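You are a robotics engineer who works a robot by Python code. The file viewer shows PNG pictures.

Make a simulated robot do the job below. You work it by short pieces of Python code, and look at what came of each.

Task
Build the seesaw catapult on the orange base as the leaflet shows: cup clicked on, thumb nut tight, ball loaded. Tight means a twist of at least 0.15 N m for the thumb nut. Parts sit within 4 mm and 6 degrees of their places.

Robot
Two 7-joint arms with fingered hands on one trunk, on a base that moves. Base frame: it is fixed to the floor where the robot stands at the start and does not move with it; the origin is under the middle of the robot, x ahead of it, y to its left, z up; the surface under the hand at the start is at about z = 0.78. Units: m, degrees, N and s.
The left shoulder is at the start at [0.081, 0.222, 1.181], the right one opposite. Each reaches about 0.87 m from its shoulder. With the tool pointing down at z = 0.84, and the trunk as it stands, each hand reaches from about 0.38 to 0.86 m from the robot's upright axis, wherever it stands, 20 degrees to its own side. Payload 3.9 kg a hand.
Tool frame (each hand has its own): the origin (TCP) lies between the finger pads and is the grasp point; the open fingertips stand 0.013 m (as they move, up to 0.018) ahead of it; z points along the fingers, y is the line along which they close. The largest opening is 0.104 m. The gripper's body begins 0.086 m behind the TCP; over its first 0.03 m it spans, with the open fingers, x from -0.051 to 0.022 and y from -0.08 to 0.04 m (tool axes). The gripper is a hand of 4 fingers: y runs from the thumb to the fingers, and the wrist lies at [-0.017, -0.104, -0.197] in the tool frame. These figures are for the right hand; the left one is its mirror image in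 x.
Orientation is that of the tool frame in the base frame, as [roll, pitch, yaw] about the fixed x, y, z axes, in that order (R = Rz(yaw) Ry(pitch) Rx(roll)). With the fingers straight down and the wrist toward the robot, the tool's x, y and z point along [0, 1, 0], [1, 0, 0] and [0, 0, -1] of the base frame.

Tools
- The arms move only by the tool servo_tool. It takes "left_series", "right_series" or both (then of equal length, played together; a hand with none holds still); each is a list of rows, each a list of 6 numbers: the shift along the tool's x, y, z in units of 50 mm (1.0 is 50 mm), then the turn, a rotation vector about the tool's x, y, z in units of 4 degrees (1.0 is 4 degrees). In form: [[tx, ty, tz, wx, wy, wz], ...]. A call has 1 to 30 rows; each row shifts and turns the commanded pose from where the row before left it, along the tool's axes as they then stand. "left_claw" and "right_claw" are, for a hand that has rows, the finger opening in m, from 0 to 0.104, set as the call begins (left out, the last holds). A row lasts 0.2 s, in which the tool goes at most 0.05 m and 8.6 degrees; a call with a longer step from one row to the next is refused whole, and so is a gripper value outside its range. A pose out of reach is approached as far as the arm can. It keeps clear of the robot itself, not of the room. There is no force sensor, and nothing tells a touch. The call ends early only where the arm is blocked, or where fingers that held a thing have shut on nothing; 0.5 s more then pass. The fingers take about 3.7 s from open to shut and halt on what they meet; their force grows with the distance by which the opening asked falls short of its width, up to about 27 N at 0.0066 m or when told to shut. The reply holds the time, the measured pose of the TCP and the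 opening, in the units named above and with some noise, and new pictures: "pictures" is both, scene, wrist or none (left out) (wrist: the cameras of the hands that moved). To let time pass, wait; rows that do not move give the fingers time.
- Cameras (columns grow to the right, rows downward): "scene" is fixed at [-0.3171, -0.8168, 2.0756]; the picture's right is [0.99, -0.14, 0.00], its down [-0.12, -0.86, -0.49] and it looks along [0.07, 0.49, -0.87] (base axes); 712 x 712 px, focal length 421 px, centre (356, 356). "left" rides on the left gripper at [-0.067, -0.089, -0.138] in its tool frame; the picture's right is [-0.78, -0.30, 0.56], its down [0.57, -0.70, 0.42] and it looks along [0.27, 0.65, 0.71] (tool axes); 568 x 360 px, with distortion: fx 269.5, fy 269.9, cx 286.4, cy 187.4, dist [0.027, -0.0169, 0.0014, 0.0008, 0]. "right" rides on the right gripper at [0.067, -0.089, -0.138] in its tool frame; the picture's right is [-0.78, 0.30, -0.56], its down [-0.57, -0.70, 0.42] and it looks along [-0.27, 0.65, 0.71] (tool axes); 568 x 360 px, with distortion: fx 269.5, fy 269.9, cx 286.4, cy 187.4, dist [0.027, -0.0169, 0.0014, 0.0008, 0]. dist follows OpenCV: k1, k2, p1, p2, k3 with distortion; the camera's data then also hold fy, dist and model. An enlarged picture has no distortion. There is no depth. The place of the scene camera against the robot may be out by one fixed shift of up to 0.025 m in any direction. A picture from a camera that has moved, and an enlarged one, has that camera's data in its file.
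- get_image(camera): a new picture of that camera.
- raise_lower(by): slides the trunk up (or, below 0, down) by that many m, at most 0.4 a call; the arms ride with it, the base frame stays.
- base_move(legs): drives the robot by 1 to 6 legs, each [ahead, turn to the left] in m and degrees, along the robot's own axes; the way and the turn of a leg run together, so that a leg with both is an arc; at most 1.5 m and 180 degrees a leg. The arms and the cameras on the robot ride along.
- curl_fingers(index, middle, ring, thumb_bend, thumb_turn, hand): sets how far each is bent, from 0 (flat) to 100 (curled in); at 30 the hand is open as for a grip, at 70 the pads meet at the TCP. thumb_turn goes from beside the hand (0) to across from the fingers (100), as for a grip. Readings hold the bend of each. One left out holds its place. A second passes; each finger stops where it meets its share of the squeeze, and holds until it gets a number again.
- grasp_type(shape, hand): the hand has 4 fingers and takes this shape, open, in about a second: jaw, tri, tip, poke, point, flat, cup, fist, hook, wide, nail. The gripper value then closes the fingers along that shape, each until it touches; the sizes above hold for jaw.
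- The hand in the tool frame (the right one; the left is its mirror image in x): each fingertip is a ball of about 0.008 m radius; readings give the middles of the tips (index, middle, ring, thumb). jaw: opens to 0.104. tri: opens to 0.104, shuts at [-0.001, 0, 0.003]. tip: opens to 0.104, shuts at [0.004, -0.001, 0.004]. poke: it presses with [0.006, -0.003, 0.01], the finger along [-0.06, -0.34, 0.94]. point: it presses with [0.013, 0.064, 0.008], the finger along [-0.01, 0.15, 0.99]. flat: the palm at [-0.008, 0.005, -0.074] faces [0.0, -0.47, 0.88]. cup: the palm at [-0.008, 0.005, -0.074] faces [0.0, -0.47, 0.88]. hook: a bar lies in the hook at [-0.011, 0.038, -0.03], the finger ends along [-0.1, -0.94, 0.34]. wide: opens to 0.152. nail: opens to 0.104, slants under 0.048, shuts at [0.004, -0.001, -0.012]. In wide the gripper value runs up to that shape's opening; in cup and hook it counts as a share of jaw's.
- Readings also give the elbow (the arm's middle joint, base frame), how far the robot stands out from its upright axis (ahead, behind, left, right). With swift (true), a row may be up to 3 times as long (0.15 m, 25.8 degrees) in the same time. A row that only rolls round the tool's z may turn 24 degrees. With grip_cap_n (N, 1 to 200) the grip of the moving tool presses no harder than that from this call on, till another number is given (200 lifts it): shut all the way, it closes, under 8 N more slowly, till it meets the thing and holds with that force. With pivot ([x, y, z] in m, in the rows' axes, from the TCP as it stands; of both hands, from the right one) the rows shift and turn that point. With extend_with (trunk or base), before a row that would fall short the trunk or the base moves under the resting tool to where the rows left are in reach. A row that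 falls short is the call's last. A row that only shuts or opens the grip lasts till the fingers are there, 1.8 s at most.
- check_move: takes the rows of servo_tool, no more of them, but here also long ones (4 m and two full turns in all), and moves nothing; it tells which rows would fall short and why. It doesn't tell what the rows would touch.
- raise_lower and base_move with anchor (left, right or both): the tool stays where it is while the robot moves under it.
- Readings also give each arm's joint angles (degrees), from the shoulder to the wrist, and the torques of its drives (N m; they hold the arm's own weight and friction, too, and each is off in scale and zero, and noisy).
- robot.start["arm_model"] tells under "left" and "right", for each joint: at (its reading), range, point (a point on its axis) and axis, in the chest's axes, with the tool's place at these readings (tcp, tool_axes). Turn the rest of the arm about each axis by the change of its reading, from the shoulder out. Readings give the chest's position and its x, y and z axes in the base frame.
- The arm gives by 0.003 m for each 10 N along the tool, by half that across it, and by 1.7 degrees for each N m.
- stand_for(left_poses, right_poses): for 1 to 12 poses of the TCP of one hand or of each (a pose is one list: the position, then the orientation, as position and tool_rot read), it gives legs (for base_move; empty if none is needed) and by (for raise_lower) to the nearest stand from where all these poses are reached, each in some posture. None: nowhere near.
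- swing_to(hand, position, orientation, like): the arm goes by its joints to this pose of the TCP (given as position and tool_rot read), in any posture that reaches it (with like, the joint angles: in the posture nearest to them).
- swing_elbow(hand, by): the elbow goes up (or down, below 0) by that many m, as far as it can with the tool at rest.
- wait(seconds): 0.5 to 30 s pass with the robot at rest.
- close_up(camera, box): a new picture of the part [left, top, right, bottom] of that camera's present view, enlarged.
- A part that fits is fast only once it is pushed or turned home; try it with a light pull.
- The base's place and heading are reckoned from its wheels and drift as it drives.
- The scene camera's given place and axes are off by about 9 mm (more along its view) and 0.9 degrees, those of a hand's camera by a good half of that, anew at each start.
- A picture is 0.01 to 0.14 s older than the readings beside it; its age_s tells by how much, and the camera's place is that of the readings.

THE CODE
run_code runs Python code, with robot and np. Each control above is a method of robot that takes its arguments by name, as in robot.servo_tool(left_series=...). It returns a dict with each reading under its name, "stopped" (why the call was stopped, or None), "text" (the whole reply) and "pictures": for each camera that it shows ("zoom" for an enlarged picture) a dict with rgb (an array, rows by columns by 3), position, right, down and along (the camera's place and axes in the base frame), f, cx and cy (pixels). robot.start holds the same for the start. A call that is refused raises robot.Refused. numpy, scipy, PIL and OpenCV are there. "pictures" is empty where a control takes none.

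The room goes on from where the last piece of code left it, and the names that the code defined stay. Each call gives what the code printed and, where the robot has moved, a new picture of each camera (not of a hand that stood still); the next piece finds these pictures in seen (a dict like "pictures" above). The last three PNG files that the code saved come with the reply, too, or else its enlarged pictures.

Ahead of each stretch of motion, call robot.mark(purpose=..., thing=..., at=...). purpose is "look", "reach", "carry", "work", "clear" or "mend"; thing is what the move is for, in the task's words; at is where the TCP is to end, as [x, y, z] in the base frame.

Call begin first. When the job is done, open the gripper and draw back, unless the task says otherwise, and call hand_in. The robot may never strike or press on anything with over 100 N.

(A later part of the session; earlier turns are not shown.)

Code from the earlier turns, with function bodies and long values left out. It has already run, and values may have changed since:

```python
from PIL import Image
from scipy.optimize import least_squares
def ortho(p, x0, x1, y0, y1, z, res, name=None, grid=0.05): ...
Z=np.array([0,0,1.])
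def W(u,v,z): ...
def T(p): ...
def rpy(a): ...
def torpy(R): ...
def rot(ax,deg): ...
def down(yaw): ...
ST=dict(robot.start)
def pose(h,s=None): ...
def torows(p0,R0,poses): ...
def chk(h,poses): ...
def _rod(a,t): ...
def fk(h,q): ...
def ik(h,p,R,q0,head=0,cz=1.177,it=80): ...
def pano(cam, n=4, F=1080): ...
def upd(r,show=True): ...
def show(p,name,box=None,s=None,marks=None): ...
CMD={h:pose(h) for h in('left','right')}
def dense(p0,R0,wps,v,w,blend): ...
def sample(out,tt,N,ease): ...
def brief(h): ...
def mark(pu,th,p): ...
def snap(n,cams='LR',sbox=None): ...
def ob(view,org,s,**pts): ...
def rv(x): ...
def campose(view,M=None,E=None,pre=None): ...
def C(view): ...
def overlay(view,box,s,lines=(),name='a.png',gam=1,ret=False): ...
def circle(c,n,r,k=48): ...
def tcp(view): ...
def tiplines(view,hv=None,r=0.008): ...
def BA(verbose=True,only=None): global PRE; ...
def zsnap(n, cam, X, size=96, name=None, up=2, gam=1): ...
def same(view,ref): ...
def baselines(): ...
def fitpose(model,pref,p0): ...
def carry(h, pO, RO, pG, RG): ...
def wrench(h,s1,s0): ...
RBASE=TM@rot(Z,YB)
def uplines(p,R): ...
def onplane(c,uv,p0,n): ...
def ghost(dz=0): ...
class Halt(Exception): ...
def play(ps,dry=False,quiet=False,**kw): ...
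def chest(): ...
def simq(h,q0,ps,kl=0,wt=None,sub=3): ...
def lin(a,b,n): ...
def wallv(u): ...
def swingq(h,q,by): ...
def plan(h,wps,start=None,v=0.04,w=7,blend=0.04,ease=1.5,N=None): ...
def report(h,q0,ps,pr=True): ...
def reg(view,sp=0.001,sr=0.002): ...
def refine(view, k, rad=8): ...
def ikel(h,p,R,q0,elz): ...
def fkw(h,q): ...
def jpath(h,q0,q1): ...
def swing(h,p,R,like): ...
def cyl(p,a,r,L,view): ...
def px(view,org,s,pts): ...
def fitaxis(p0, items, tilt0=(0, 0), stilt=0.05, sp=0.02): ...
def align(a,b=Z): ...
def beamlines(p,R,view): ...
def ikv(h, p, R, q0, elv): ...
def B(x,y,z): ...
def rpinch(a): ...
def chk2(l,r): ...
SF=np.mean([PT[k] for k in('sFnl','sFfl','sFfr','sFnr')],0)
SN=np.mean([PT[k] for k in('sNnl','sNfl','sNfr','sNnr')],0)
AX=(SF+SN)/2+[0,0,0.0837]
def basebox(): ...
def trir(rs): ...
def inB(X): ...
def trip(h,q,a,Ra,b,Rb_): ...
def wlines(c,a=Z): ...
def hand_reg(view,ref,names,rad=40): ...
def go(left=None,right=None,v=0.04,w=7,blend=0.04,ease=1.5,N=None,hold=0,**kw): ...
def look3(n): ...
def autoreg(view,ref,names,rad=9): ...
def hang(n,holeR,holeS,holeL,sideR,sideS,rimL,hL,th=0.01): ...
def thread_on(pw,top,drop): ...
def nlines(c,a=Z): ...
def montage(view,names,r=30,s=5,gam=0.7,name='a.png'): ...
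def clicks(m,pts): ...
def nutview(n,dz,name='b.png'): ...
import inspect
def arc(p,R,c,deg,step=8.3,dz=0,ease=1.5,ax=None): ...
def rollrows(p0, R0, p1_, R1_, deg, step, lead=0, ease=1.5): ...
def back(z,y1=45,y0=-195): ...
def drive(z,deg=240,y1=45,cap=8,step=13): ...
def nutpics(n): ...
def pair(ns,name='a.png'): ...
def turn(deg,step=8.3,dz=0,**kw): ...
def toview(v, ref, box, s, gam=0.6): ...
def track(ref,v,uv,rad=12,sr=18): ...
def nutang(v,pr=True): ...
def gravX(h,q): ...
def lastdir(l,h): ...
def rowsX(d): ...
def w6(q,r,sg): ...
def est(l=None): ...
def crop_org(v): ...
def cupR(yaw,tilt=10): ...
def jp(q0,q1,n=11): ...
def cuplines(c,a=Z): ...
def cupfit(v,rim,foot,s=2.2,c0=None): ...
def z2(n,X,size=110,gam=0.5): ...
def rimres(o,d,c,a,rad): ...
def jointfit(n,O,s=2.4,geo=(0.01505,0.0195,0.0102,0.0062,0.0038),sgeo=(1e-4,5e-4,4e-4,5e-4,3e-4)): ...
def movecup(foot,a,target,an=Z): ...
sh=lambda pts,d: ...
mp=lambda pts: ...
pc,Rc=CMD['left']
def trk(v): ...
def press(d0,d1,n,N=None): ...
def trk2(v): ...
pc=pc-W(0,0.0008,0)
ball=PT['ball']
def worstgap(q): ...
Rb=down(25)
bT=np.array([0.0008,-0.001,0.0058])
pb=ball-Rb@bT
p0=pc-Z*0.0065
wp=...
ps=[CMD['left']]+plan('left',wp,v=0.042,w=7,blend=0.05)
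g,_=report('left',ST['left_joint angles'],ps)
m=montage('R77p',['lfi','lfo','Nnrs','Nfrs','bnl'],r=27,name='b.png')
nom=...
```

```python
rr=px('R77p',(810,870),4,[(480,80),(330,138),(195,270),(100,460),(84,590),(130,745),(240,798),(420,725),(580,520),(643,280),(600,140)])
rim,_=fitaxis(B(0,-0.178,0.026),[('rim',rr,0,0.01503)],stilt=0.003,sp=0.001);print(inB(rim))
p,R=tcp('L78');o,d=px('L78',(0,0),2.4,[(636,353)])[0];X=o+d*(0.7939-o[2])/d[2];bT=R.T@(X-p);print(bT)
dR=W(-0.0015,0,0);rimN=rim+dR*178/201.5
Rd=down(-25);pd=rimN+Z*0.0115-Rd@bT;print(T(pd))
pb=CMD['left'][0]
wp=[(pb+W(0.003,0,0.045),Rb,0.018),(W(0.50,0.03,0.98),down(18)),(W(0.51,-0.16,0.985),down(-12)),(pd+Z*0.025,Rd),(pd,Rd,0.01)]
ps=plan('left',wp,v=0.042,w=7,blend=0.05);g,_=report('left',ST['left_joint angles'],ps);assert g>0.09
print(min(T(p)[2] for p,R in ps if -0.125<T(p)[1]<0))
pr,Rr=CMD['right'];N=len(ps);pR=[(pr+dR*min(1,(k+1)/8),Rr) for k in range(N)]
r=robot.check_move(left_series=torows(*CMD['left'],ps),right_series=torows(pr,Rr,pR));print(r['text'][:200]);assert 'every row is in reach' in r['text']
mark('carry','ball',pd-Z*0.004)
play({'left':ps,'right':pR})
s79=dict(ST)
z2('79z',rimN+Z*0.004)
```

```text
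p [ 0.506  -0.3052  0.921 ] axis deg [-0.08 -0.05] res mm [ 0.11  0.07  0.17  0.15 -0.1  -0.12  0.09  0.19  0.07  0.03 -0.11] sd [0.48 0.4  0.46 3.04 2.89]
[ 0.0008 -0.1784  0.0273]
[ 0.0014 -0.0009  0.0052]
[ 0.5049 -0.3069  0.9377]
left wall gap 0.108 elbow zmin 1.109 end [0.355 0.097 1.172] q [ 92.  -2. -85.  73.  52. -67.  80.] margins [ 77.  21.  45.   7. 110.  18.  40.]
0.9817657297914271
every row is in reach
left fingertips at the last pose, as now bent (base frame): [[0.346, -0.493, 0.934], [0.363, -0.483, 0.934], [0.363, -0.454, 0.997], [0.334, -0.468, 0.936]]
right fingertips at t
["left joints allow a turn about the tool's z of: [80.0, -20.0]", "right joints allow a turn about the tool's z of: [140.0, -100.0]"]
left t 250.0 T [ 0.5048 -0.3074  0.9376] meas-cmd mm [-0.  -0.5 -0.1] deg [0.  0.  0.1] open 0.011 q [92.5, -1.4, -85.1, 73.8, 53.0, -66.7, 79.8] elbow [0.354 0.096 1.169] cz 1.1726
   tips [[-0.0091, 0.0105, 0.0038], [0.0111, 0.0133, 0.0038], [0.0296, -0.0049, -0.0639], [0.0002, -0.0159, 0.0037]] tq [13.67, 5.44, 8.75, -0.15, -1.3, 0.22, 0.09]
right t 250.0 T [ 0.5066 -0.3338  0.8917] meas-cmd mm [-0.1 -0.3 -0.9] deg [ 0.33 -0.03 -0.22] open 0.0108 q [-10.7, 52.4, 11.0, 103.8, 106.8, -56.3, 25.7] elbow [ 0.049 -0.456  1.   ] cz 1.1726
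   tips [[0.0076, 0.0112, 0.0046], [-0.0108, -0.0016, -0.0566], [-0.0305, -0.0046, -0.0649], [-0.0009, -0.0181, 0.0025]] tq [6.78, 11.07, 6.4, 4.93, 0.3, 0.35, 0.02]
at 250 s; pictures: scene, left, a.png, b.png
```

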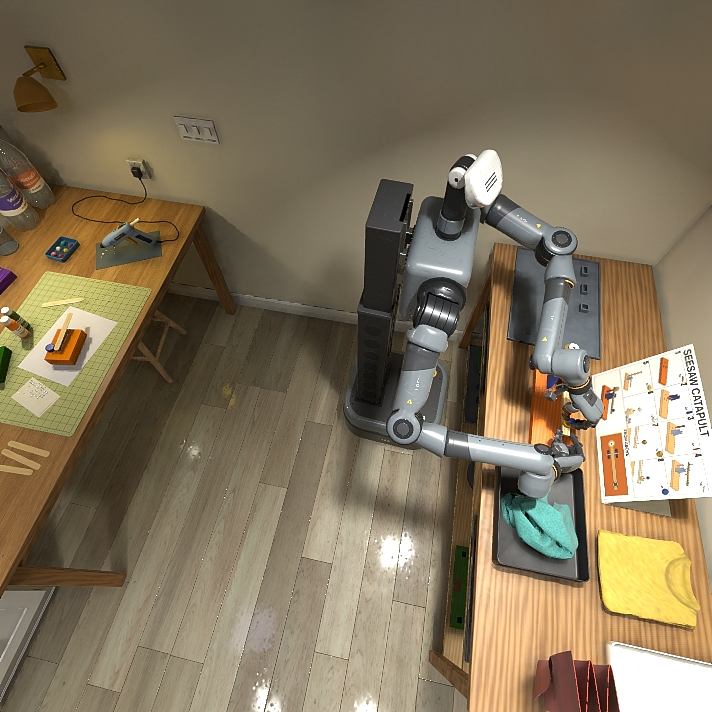

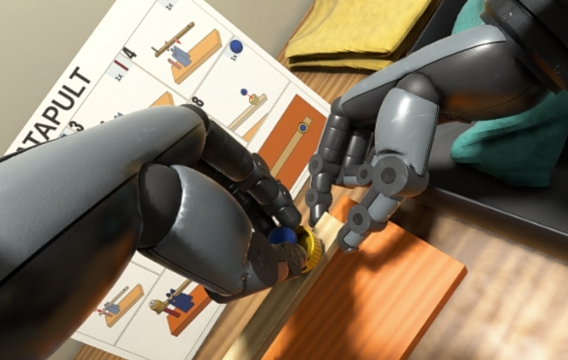

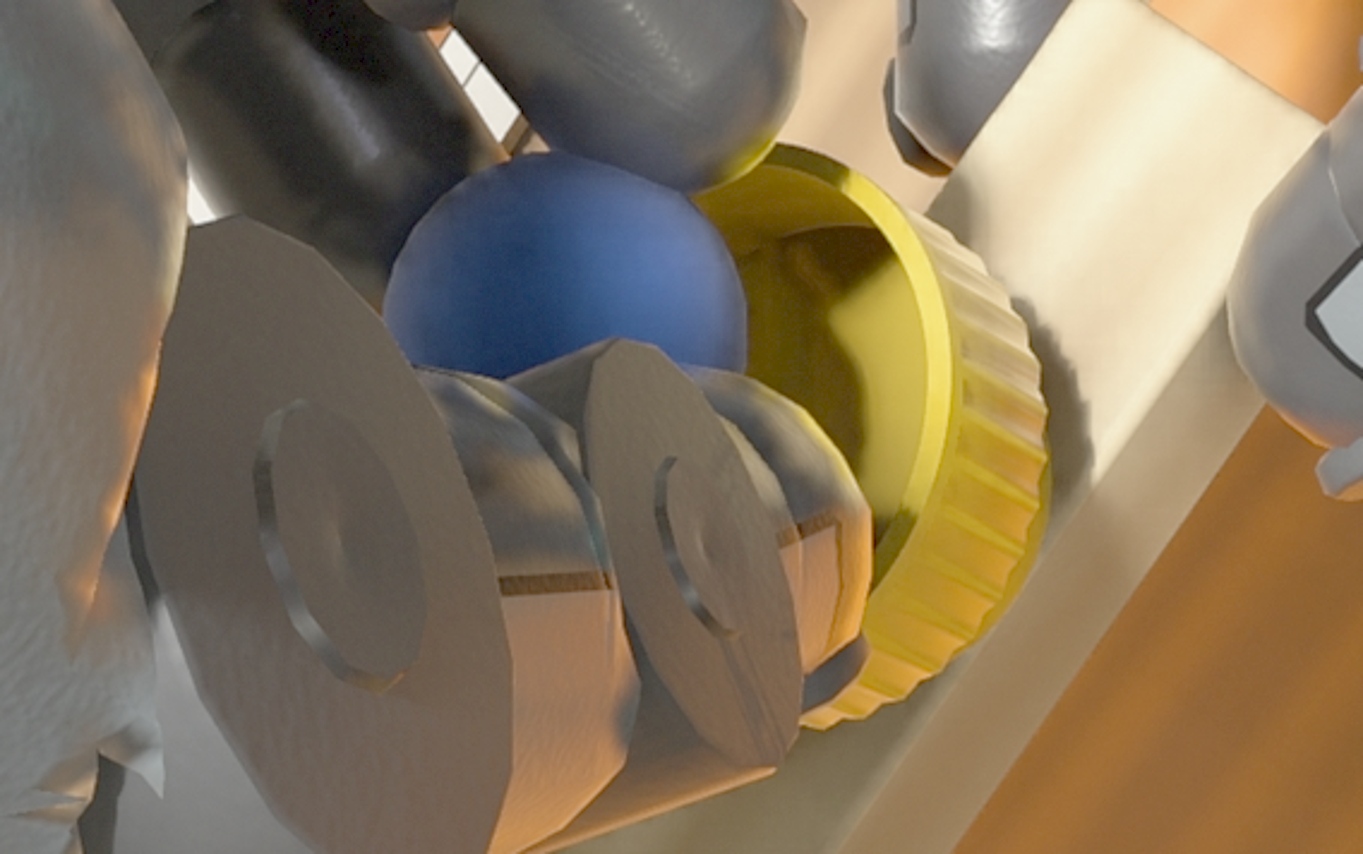

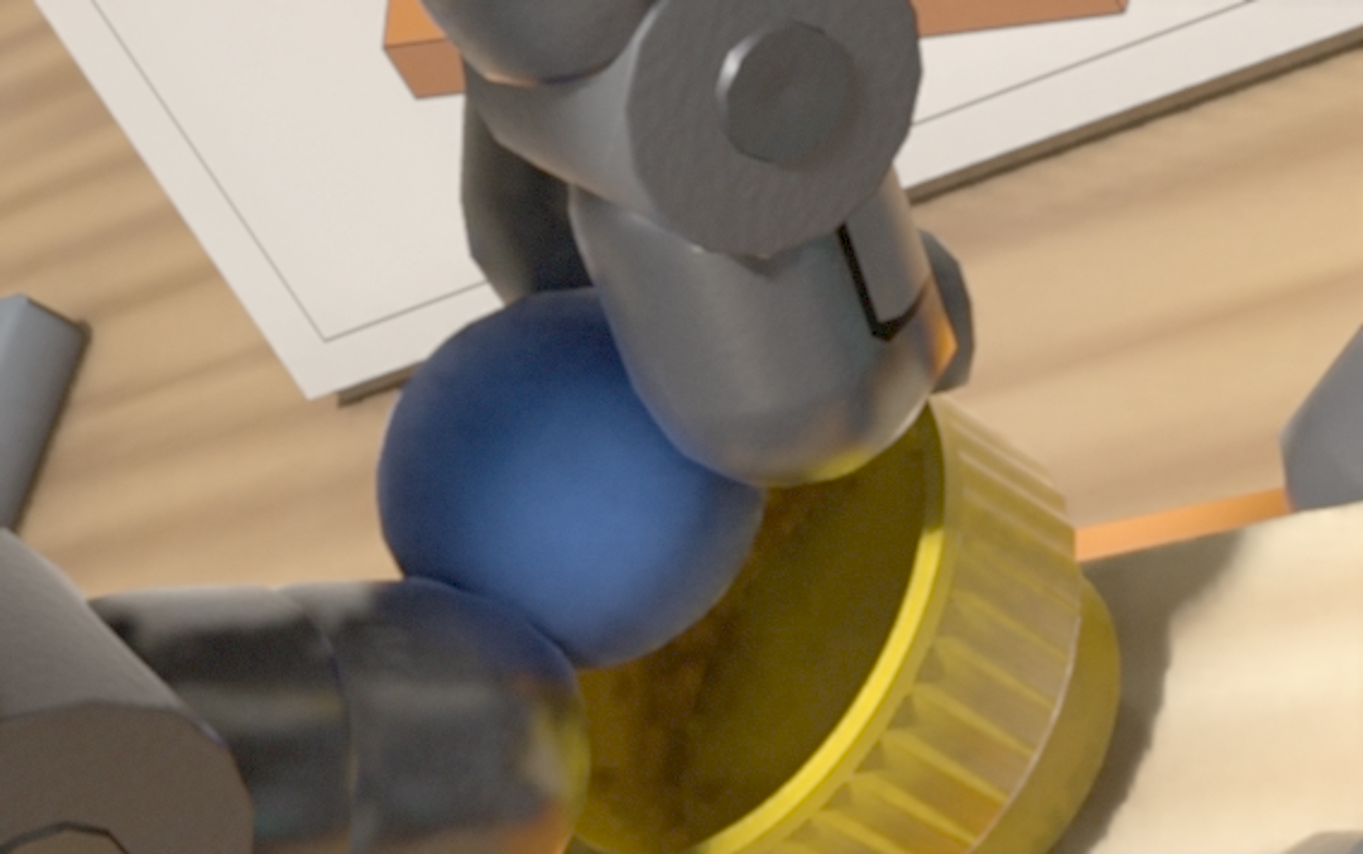

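```python
OB={'L':dict(ball=[(550,152),(450,187),(392,272),(383,325),(748,340),(732,255),(690,197)],rim=[(790,145),(850,168),(905,217),(942,295),(951,390),(932,490),(885,580)]),
    'R':dict(ball=[(377,480),(400,392),(465,323),(550,290),(402,572),(600,668),(680,637),(745,560),(766,495)],rim=[(930,405),(946,480),(933,585),(890,695),(820,785),(735,850)])}
def res(x):
    out=[]
    for cam in 'LR':
        dl=x[6:9] if cam=='L' else 0
        for o,d in px(cam+'79z',(0,0),2.4,OB[cam]['ball']): out.append(np.linalg.norm(np.cross(x[:3]-o-dl,d))-0.0094)
        for o,d in px(cam+'79z',(0,0),2.4,OB[cam]['rim']): out.append(rimres(o+dl,d,x[3:6],Z,0.01503))
    return np.r_[np.array(out)/1e-4,x[6:9]/0.001]
s_=least_squares(res,np.r_[rimN+Z*0.0115,rimN,0,0,0],x_scale=1e-3,loss='soft_l1',f_scale=2)
off=s_.x[:3]-s_.x[3:6];print(T(s_.x[:3]),T(s_.x[3:6]),T(off)*1000,T(s_.x[6:])*1000,(s_.fun*.1).round(2))
p,R=tcp('L79z');print('ball in tool',R.T@(s_.x[:3]-s_.x[6:]-p))
```

```text
[ 0.5058 -0.3042  0.9318] [ 0.5038 -0.3041  0.9206] [ 1.9706 -0.0735 11.1979] [-0.0138  0.2171 -0.2852] [-0.19  0.11  0.05 -0.02  0.01  0.05  0.02 -0.04 -0.01  0.07  0.03 -0.05 -0.02 -0.01  0.    0.1   0.03 -0.01 -0.18  0.05  0.12 -0.05 -0.04 -0.09
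 -0.05  0.04  0.21  0.03 -0.21  0.01  0.02 -0.03]
ball in tool [ 0.0031 -0.0004  0.0055]
at 250 s; pictures: none, as the robot has not moved
```

```python
p,R=CMD['left'];pe=p+W(-0.002,0,-0.0037)
mark('carry','ball',pe)
play({'left':[(p+W(-0.0016,0,-0.002),R),(pe,R)]})
play({'left':[(pe,R)]},left_claw=0.024);brief('right')
z2('80z',rimN+Z*0.002)
```

```text
["left joints allow a turn about the tool's z of: [80.0, -20.0]"]
left t 250.9 T [ 0.5024 -0.3056  0.934 ] meas-cmd mm [-0.4  1.3 -0. ] deg [-0.04 -0.09  0.1 ] open 0.0108 q [92.2, -1.3, -85.4, 74.3, 52.5, -66.8, 80.3] elbow [0.357 0.097 1.171] cz 1.1726
   tips [[-0.0091, 0.0105, 0.0038], [0.0111, 0.0133, 0.0038], [0.0296, -0.0049, -0.0639], [0.001, -0.0156, 0.0021]] tq [13.74, 4.11, 9.05, -0.1, -1.12, 0.28, 0.03]
["left joints allow a turn about the tool's z of: [80.0, -20.0]"]
left t 252.3 T [ 0.5026 -0.3058  0.9337] meas-cmd mm [-0.3  1.1 -0.3] deg [0.  0.  0.1] open 0.0233 q [92.2, -1.4, -85.4, 74.2, 52.5, -66.8, 80.3] elbow [0.357 0.097 1.171] cz 1.1726
   tips [[-0.009, 0.0198, 0.0042], [0.0107, 0.0204, 0.0044], [0.03, -0.0073, -0.0538], [0.0002, -0.0214, 0.0032]] tq [14.5, 4.97, 8.89, -0.03, -1.23, 0.13, 0.15]
right t 252.3 T [ 0.5066 -0.3337  0.8917] meas-cmd mm [-0.2 -0.2 -0.9] deg [ 0.23 -0.01 -0.21] open 0.0108 q [-10.7, 52.4, 11.0, 103.8, 106.8, -56.3, 25.7] elbow [ 0.049 -0.456  1.   ] cz 1.1726
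   tips [[0.0076, 0.0112, 0.0046], [-0.0108, -0.0016, -0.0566], [-0.0305, -0.0046, -0.0649], [-0.0009, -0.0181, 0.0025]] tq [6.77, 11.39, 6.38, 4.89, 0.28, 0.37, -0.04]
at 252 s; pictures: scene, left, a.png, b.png
```

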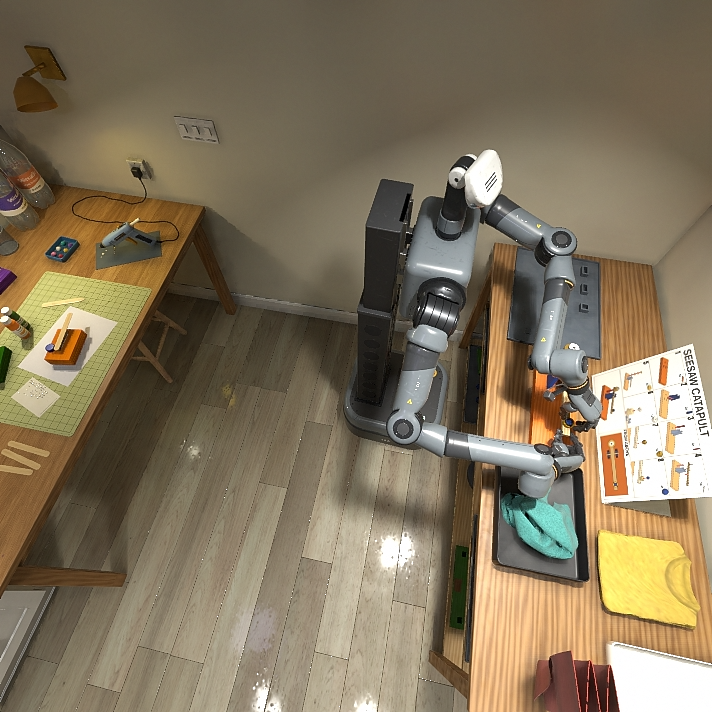

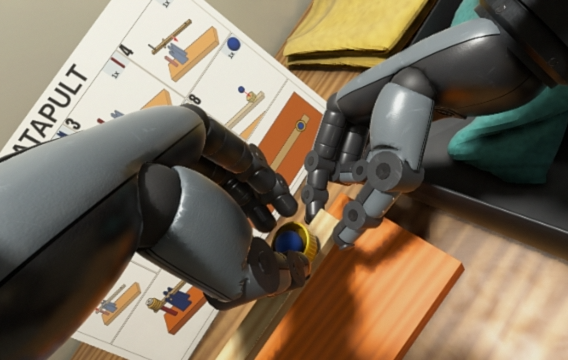

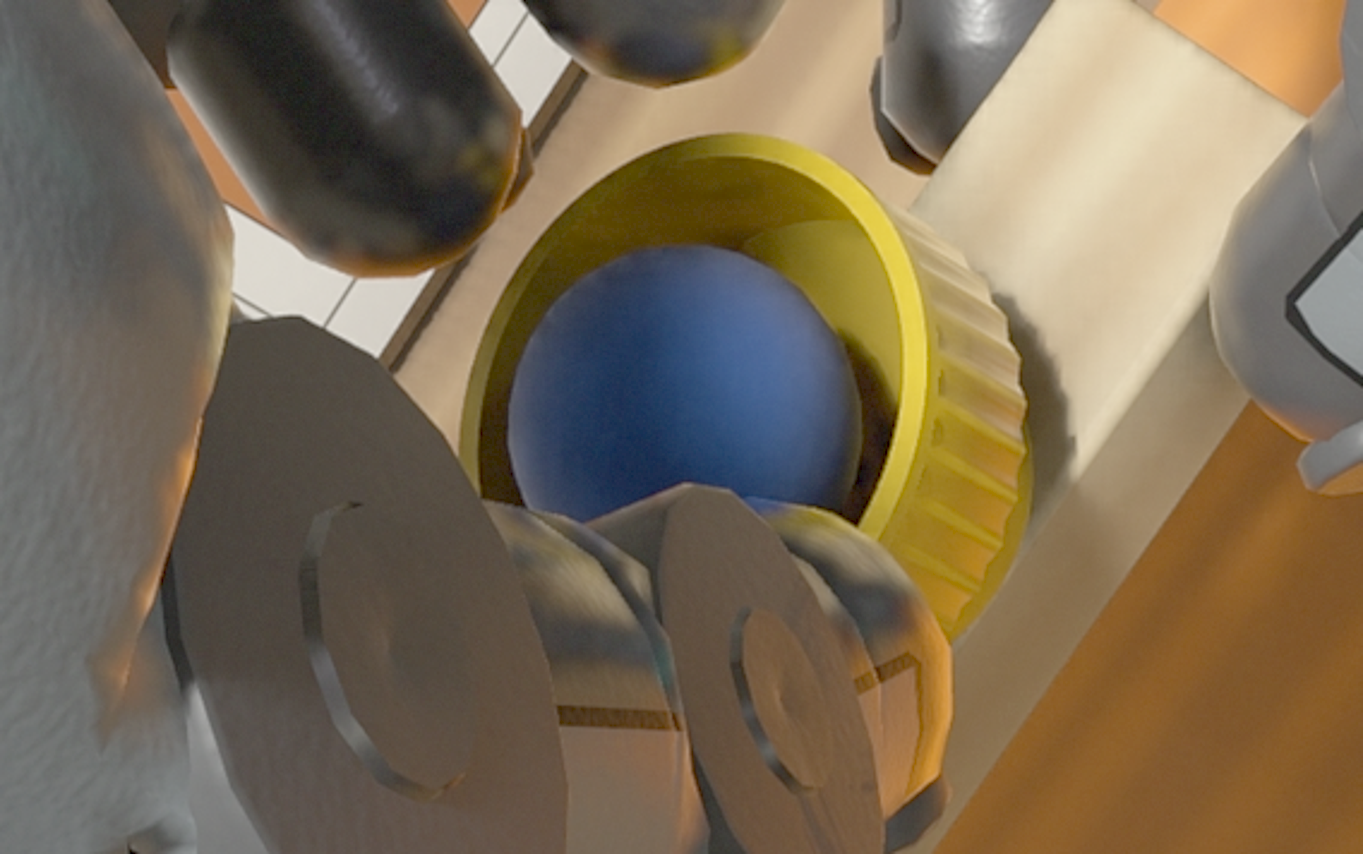

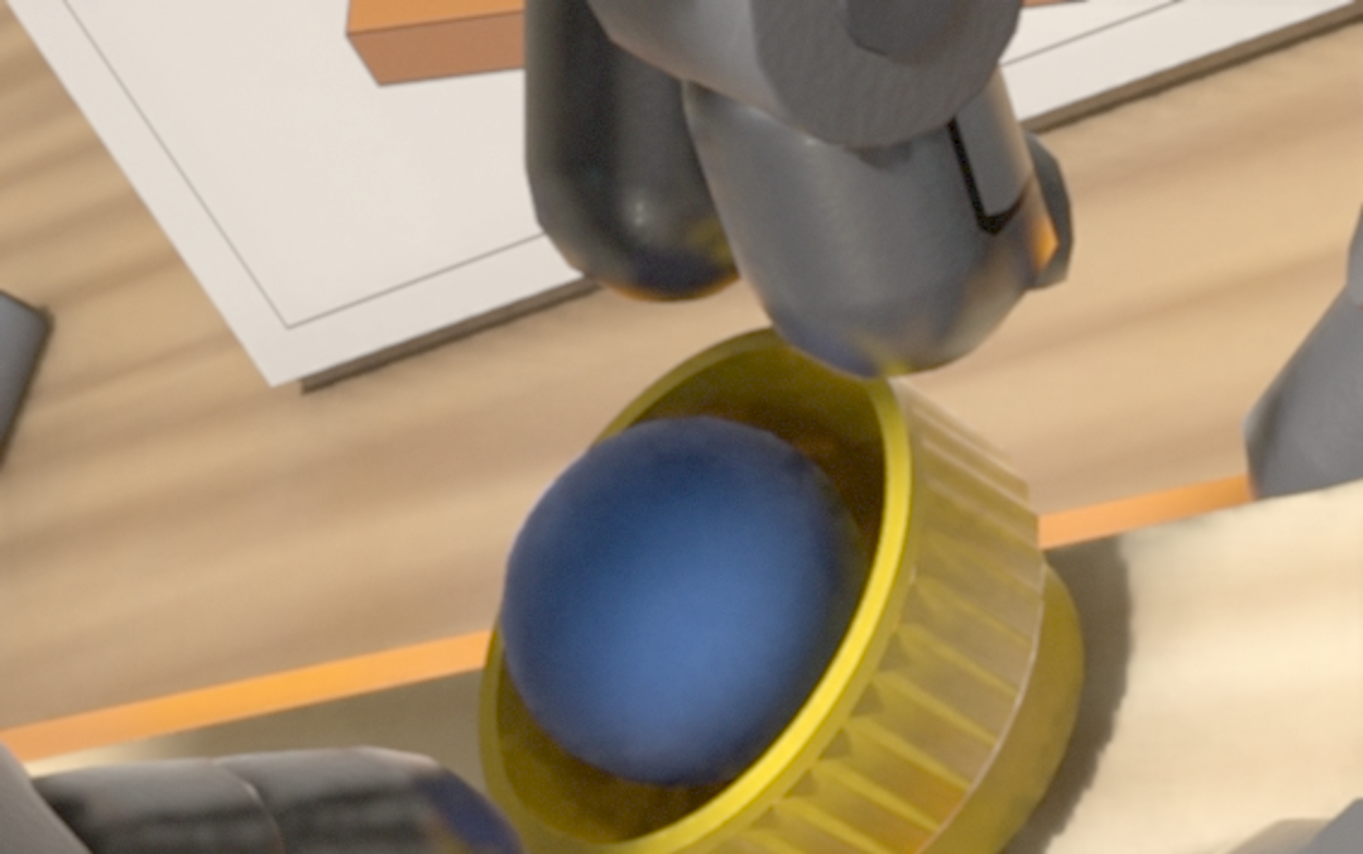

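```python
p,R=CMD['left'];pend=W(0.47,0.03,1.03)
wp=[(p+Z*0.045,R,0.018),(W(0.49,-0.15,1.015),down(-12)),(pend,down(0))]
ps=plan('left',wp,v=0.042,w=7,blend=0.04);g,q=report('left',ST['left_joint angles'],ps);assert g>0.085;print(worstgap(q))
pr,Rr=CMD['right'];N=len(ps);pR=[(pr+Z*0.0012*np.clip((k-2)/5,0,1),Rr) for k in range(N)]
r=robot.check_move(left_series=torows(*CMD['left'],ps),right_series=torows(pr,Rr,pR));print(r['text'][:60]);assert 'every row is in reach' in r['text']
mark('clear','ball',pend)
play({'left':ps,'right':pR},left_claw=0.07)
snap('81','LR')
```

```text
left wall gap 0.100 elbow zmin 1.172 end [0.319 0.395 1.218] q [ 81.  61. -73. 139.  56. -89.  97.] margins [ 75.  22.  62.   5. 108.  26.  75.]
[0.11  0.102 0.099 0.1   0.107]
every row is in reach
left fingertips at the last pose, as n
["left joints allow a turn about the tool's z of: [260.0, -80.0]", "right joints allow a turn about the tool's z of: [140.0, -100.0]"]
left t 255.4 T [0.4709 0.0304 1.0309] meas-cmd mm [0.9 0.4 0.9] deg [-0.1 -0.1  0.1] open 0.0699 q [80.6, 60.5, -72.1, 139.5, 55.7, -89.8, 97.2] elbow [0.321 0.393 1.217] cz 1.1726
   tips [[-0.011, 0.0431, 0.0046], [0.0106, 0.0433, 0.0036], [0.03, -0.0073, -0.0538], [0.0003, -0.044, 0.0023]] tq [12.63, 3.41, 8.93, -0.4, -1.31, -0.14, 0.06]
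right t 255.4 T [ 0.5071 -0.3336  0.893 ] meas-cmd mm [ 0.3 -0.1 -0.8] deg [ 0.2  -0.04 -0.4 ] open 0.0111 q [-10.7, 52.4, 11.0, 103.8, 106.8, -56.3, 25.8] elbow [ 0.051 -0.454  1.002] cz 1.1726
   tips [[0.0076, 0.0112, 0.0046], [-0.0108, -0.0016, -0.0566], [-0.0305, -0.0046, -0.0649], [-0.0002, -0.0181, 0.0014]] tq [6.39, 12.39, 6.26, 5.04, 0.22, 0.37, -0.02]
at 255 s; pictures: scene, left, L.png, R.png
```

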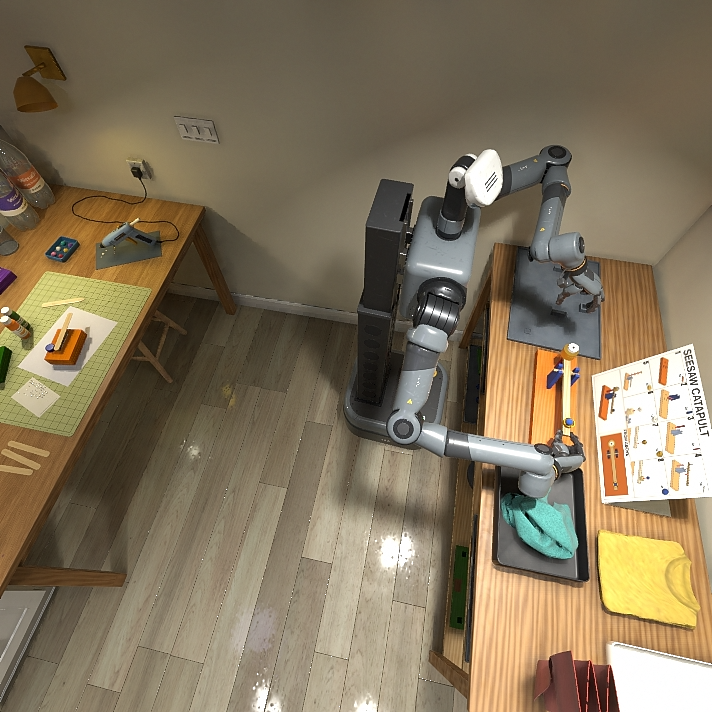

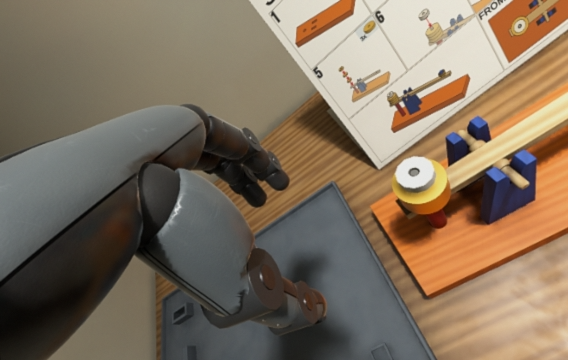

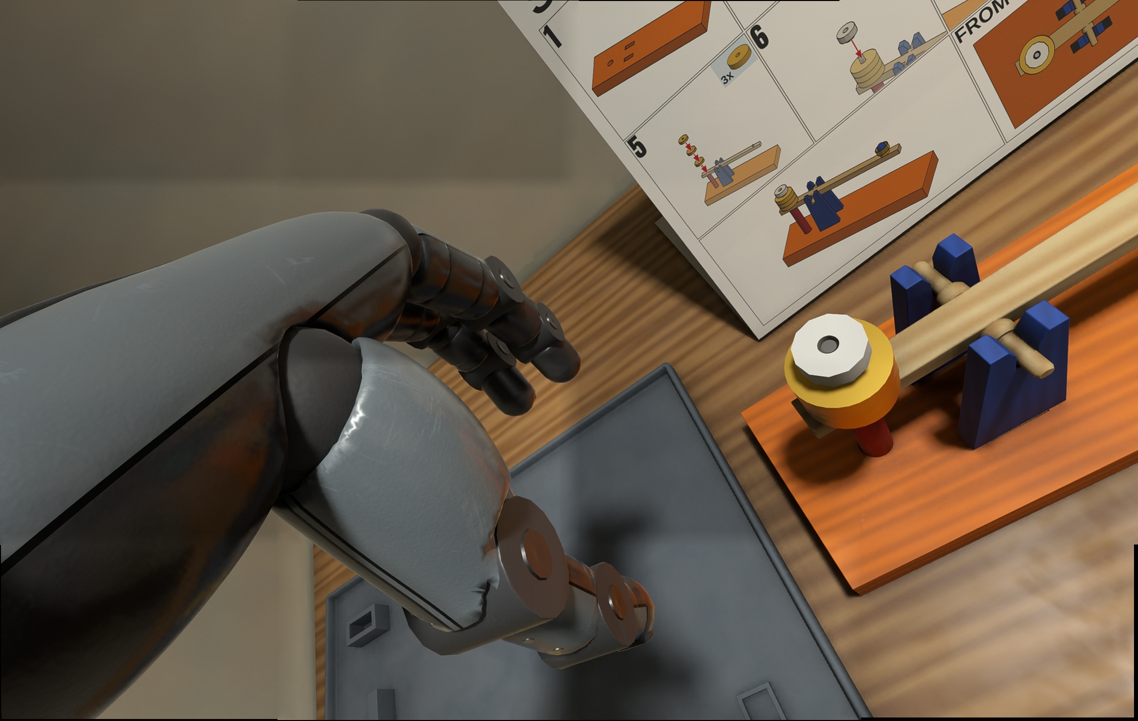

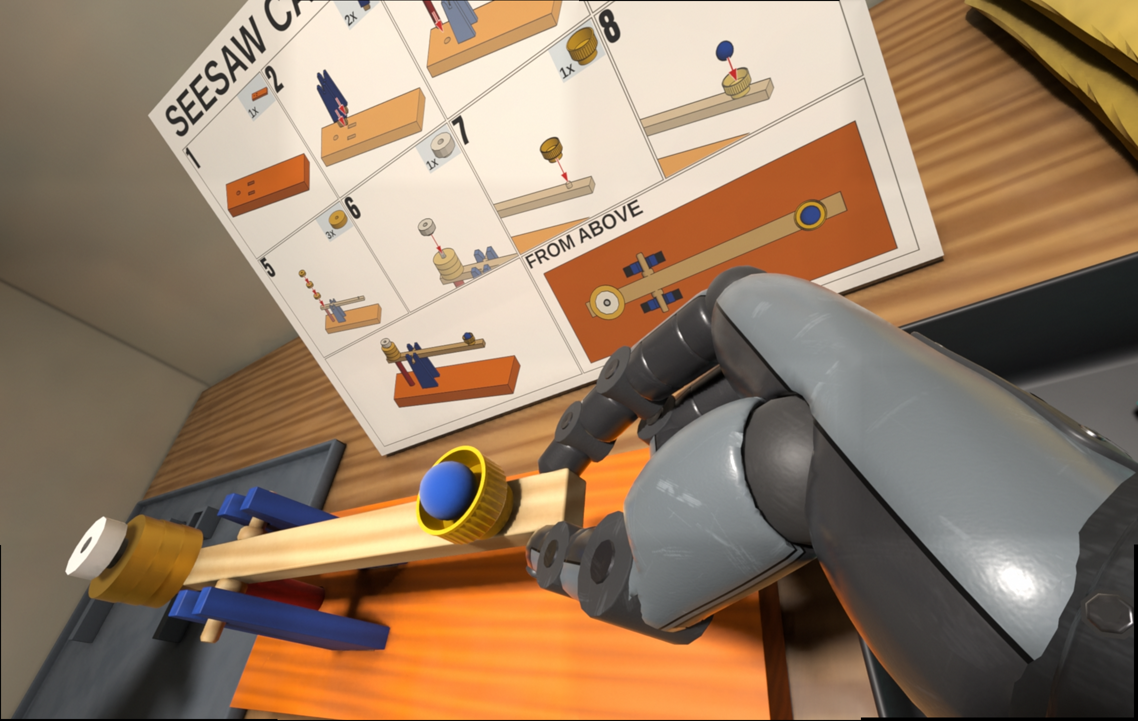

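```python
m=montage('L81',['lfi','lfo','Nnls','bnl','bfl'],r=27,name='b.png')
overlay('L81',[1540,430,2200,950],2.1,[],'a.png',0.6)
```

```text
at 255 s; pictures: b.png, a.png
```

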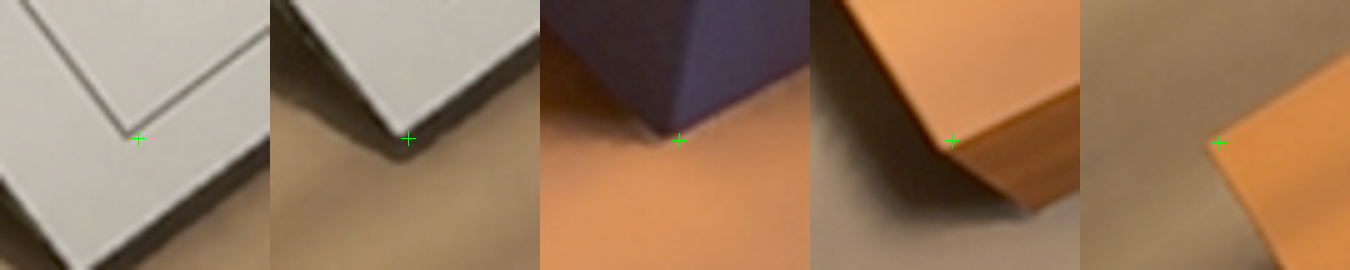

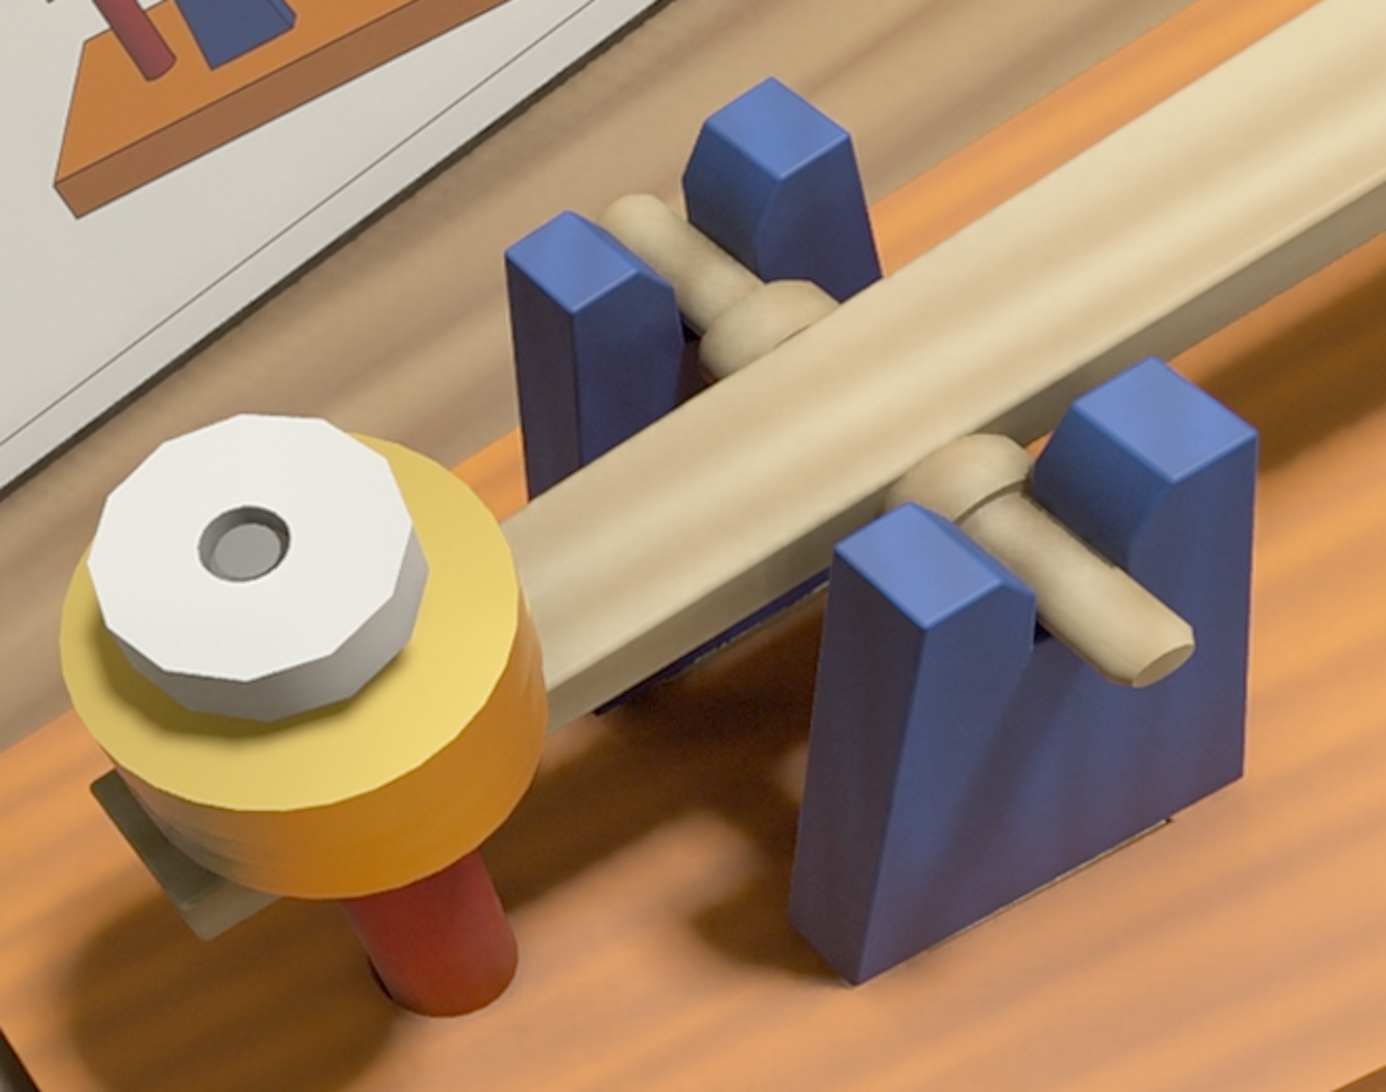

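```python
clicks(m,[(127,137),(398,138),(665,141),(941,148),(1206,146)])
nom=beamlines(AX,RBASE,'L81')+uplines(SN,RBASE)+uplines(SF,RBASE)+nlines(B(0,0.062,0.0505))[:2]+[circle(B(0,0.062,0.0355),Z,0.022)]
overlay('L81',[1540,430,2200,950],2.1,nom,'a.png',0.6)
pr,Rr=CMD['right'];pend=pr+W(-0.02,-0.10,0.09)
wp=[(pr+W(0,-0.03,0.008),Rr,0.012),(pend,Rr)]
ps=plan('right',wp,v=0.035,blend=0.015);report('right',ST['right_joint angles'],ps)
r=robot.check_move(right_series=torows(pr,Rr,ps));assert 'every row is in reach' in r['text']
mark('clear','beam',pend)
play({'right':[CMD['right']]+ps},right_claw=0.05)
snap('82','LR')
```

```text
reg L81 [ 0.2 -0.7 -0.7  0.3  0.5 -0.6] res [-0.   0.4 -0.3  0.3  0.4  0.3 -0.2 -0.5  0.2 -0.4]
right wall gap 0.938 elbow zmin 1.001 end [ 0.052 -0.481  1.04 ] q [-11.  60.  27.  95. 117. -71.  25.] margins [ 55.  76. 120.  40.  47.  44. 147.]
["right joints allow a turn about the tool's z of: [110.0, -80.0]"]
right t 258.8 T [ 0.4875 -0.4337  0.9833] meas-cmd mm [ 0.8 -0.2 -0.5] deg [ 0.04  0.07 -0.  ] open 0.048 q [-11.1, 59.5, 26.8, 95.7, 116.4, -71.7, 25.3] elbow [ 0.053 -0.481  1.038] cz 1.1726
   tips [[0.0101, 0.0315, 0.005], [-0.0107, -0.0045, -0.0469], [-0.0298, -0.0076, -0.0537], [-0.0006, -0.0344, 0.0031]] tq [6.98, 14.34, 6.57, 3.96, 0.45, 0.3, -0.05]
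at 259 s; pictures: scene, right, a.png, L.png, R.png
```

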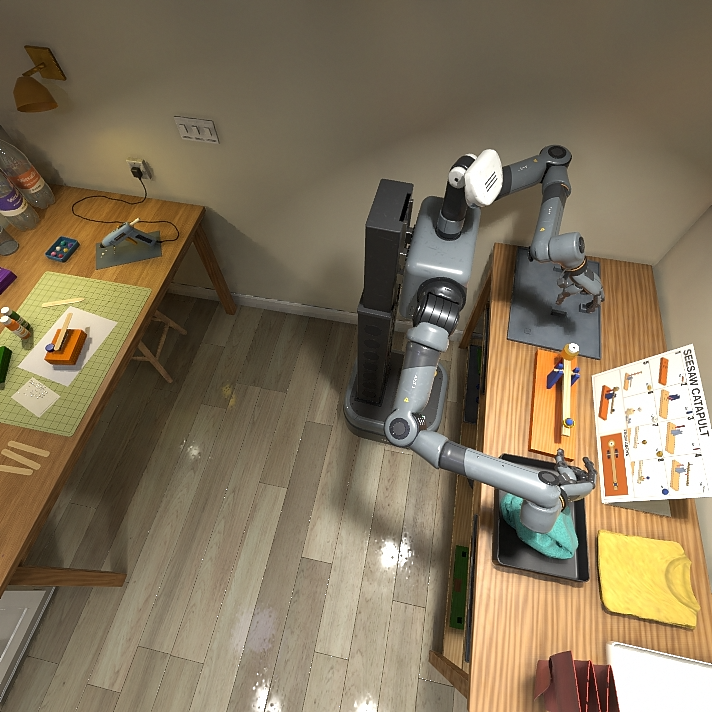

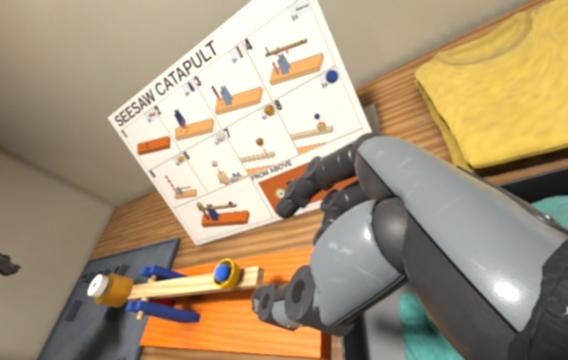

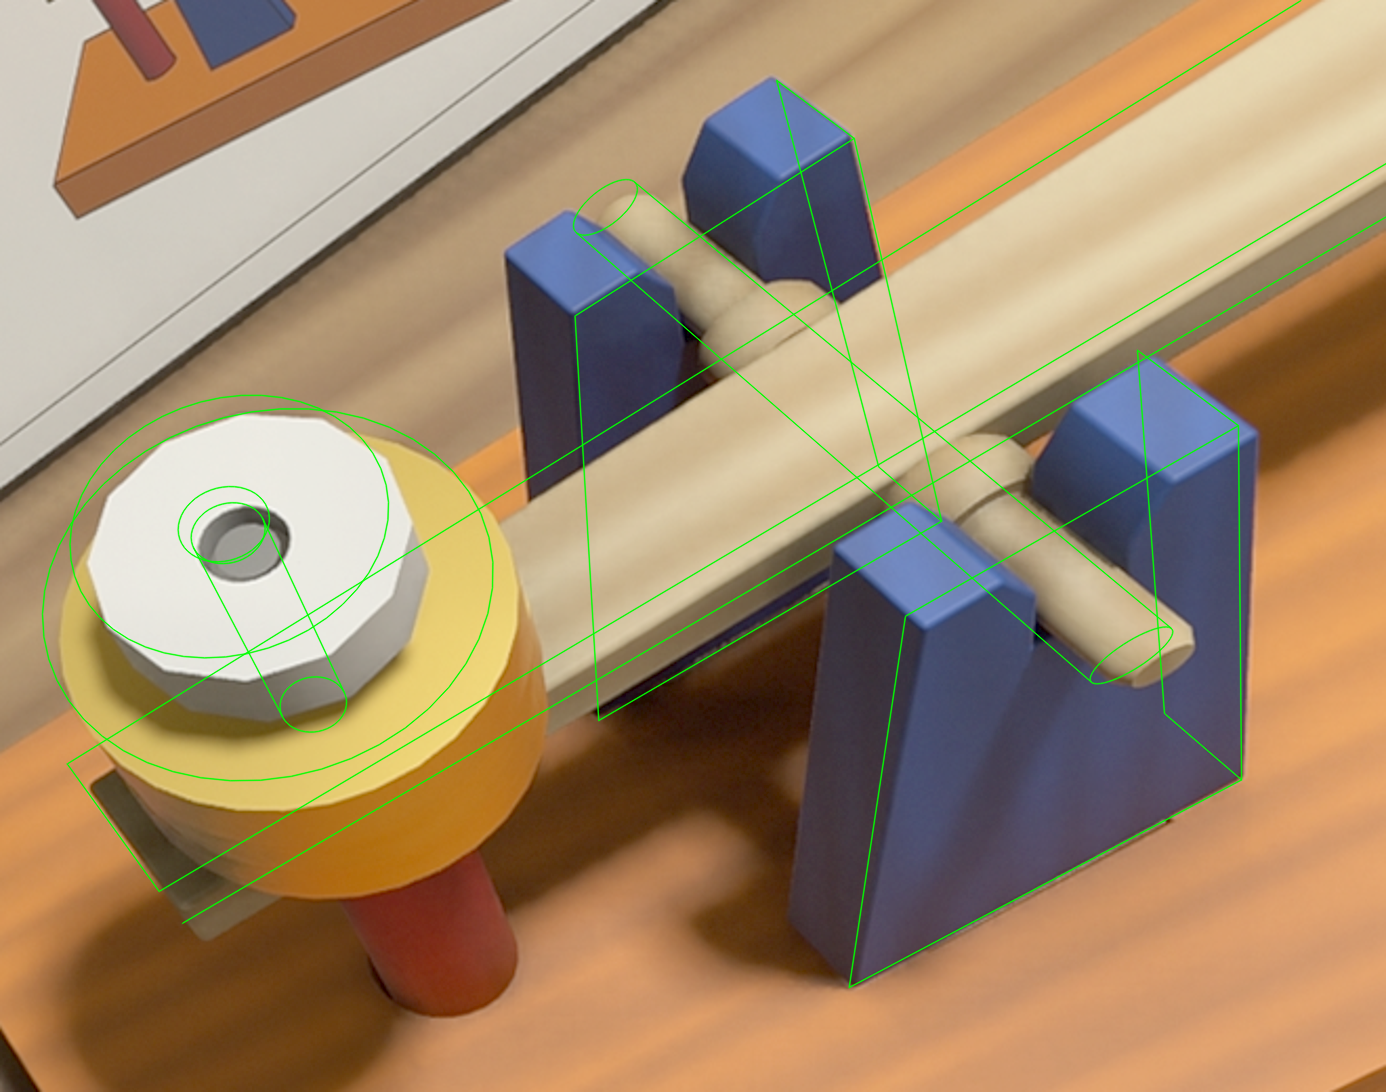

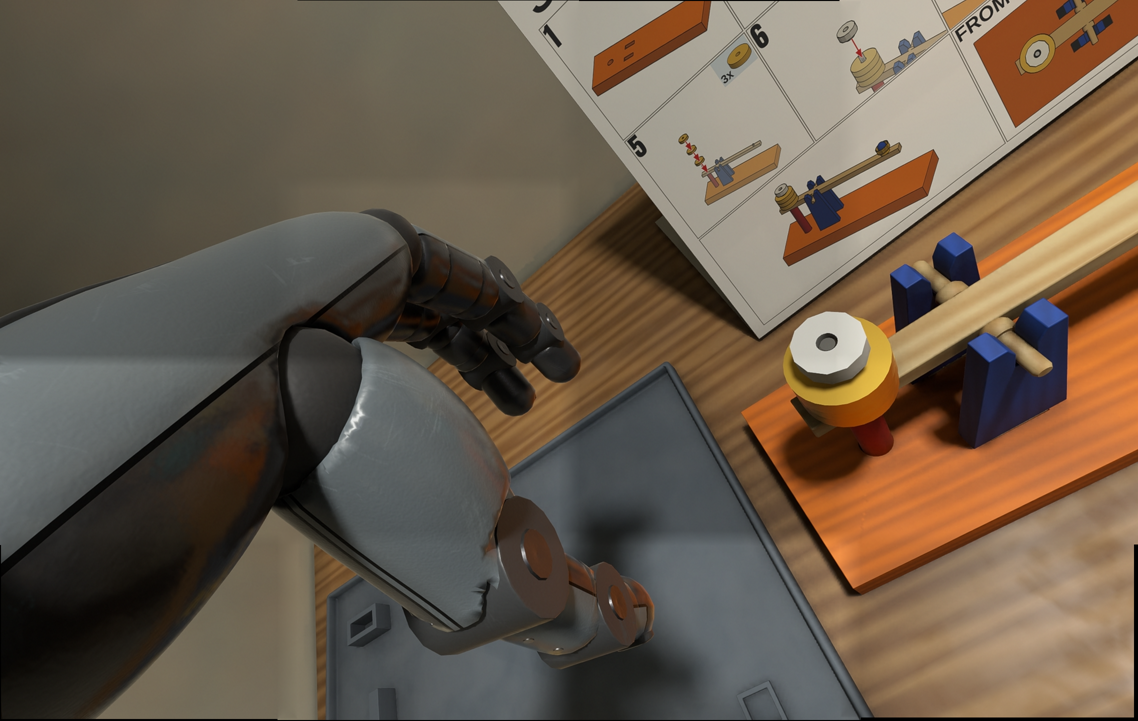

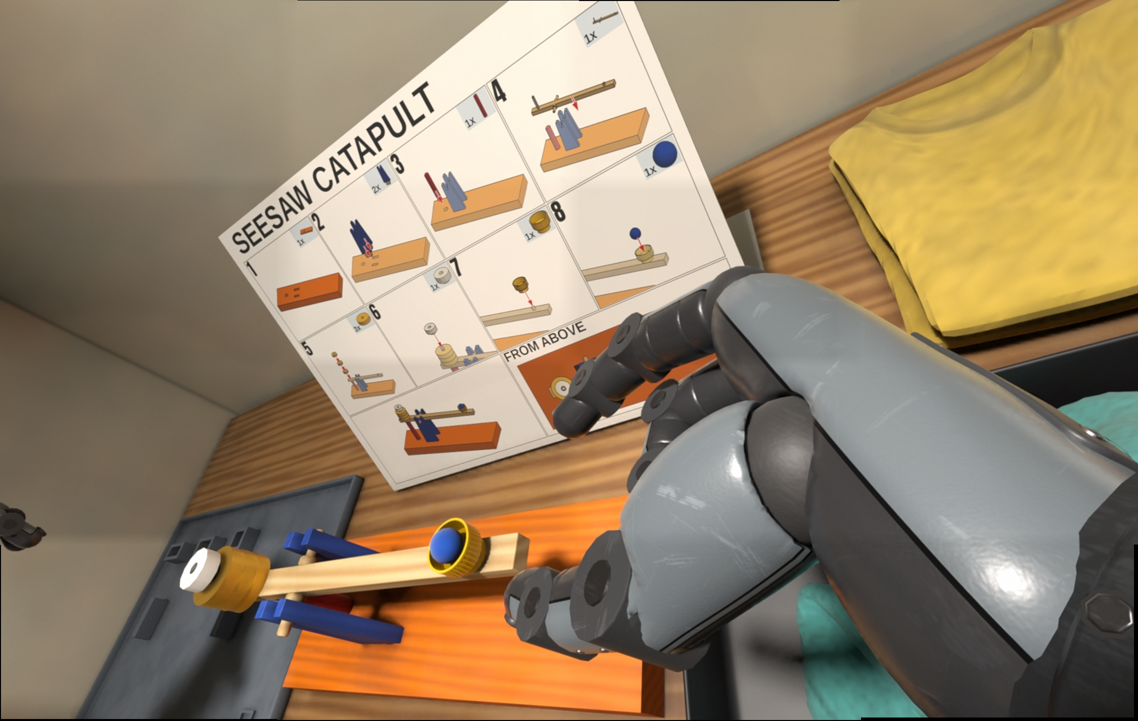

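```python
mL=montage('L82',['lfi','lfo','Nnls','bnl','bfl'],r=27,name='m1.png');mR=montage('R82',['lfi','lfo','Nnrs','bnl','bnr'],r=27,name='m2.png')
Image.fromarray(np.vstack([np.array(Image.open('m1.png')),np.array(Image.open('m2.png'))])).save('c.png')
overlay('L82',[1540,430,2200,950],2.1,[],'a.png',0.6)
overlay('R82',[340,1010,1080,1310],1.9,[],'b.png',0.7)
```

```text
at 259 s; pictures: c.png, a.png, b.png
```

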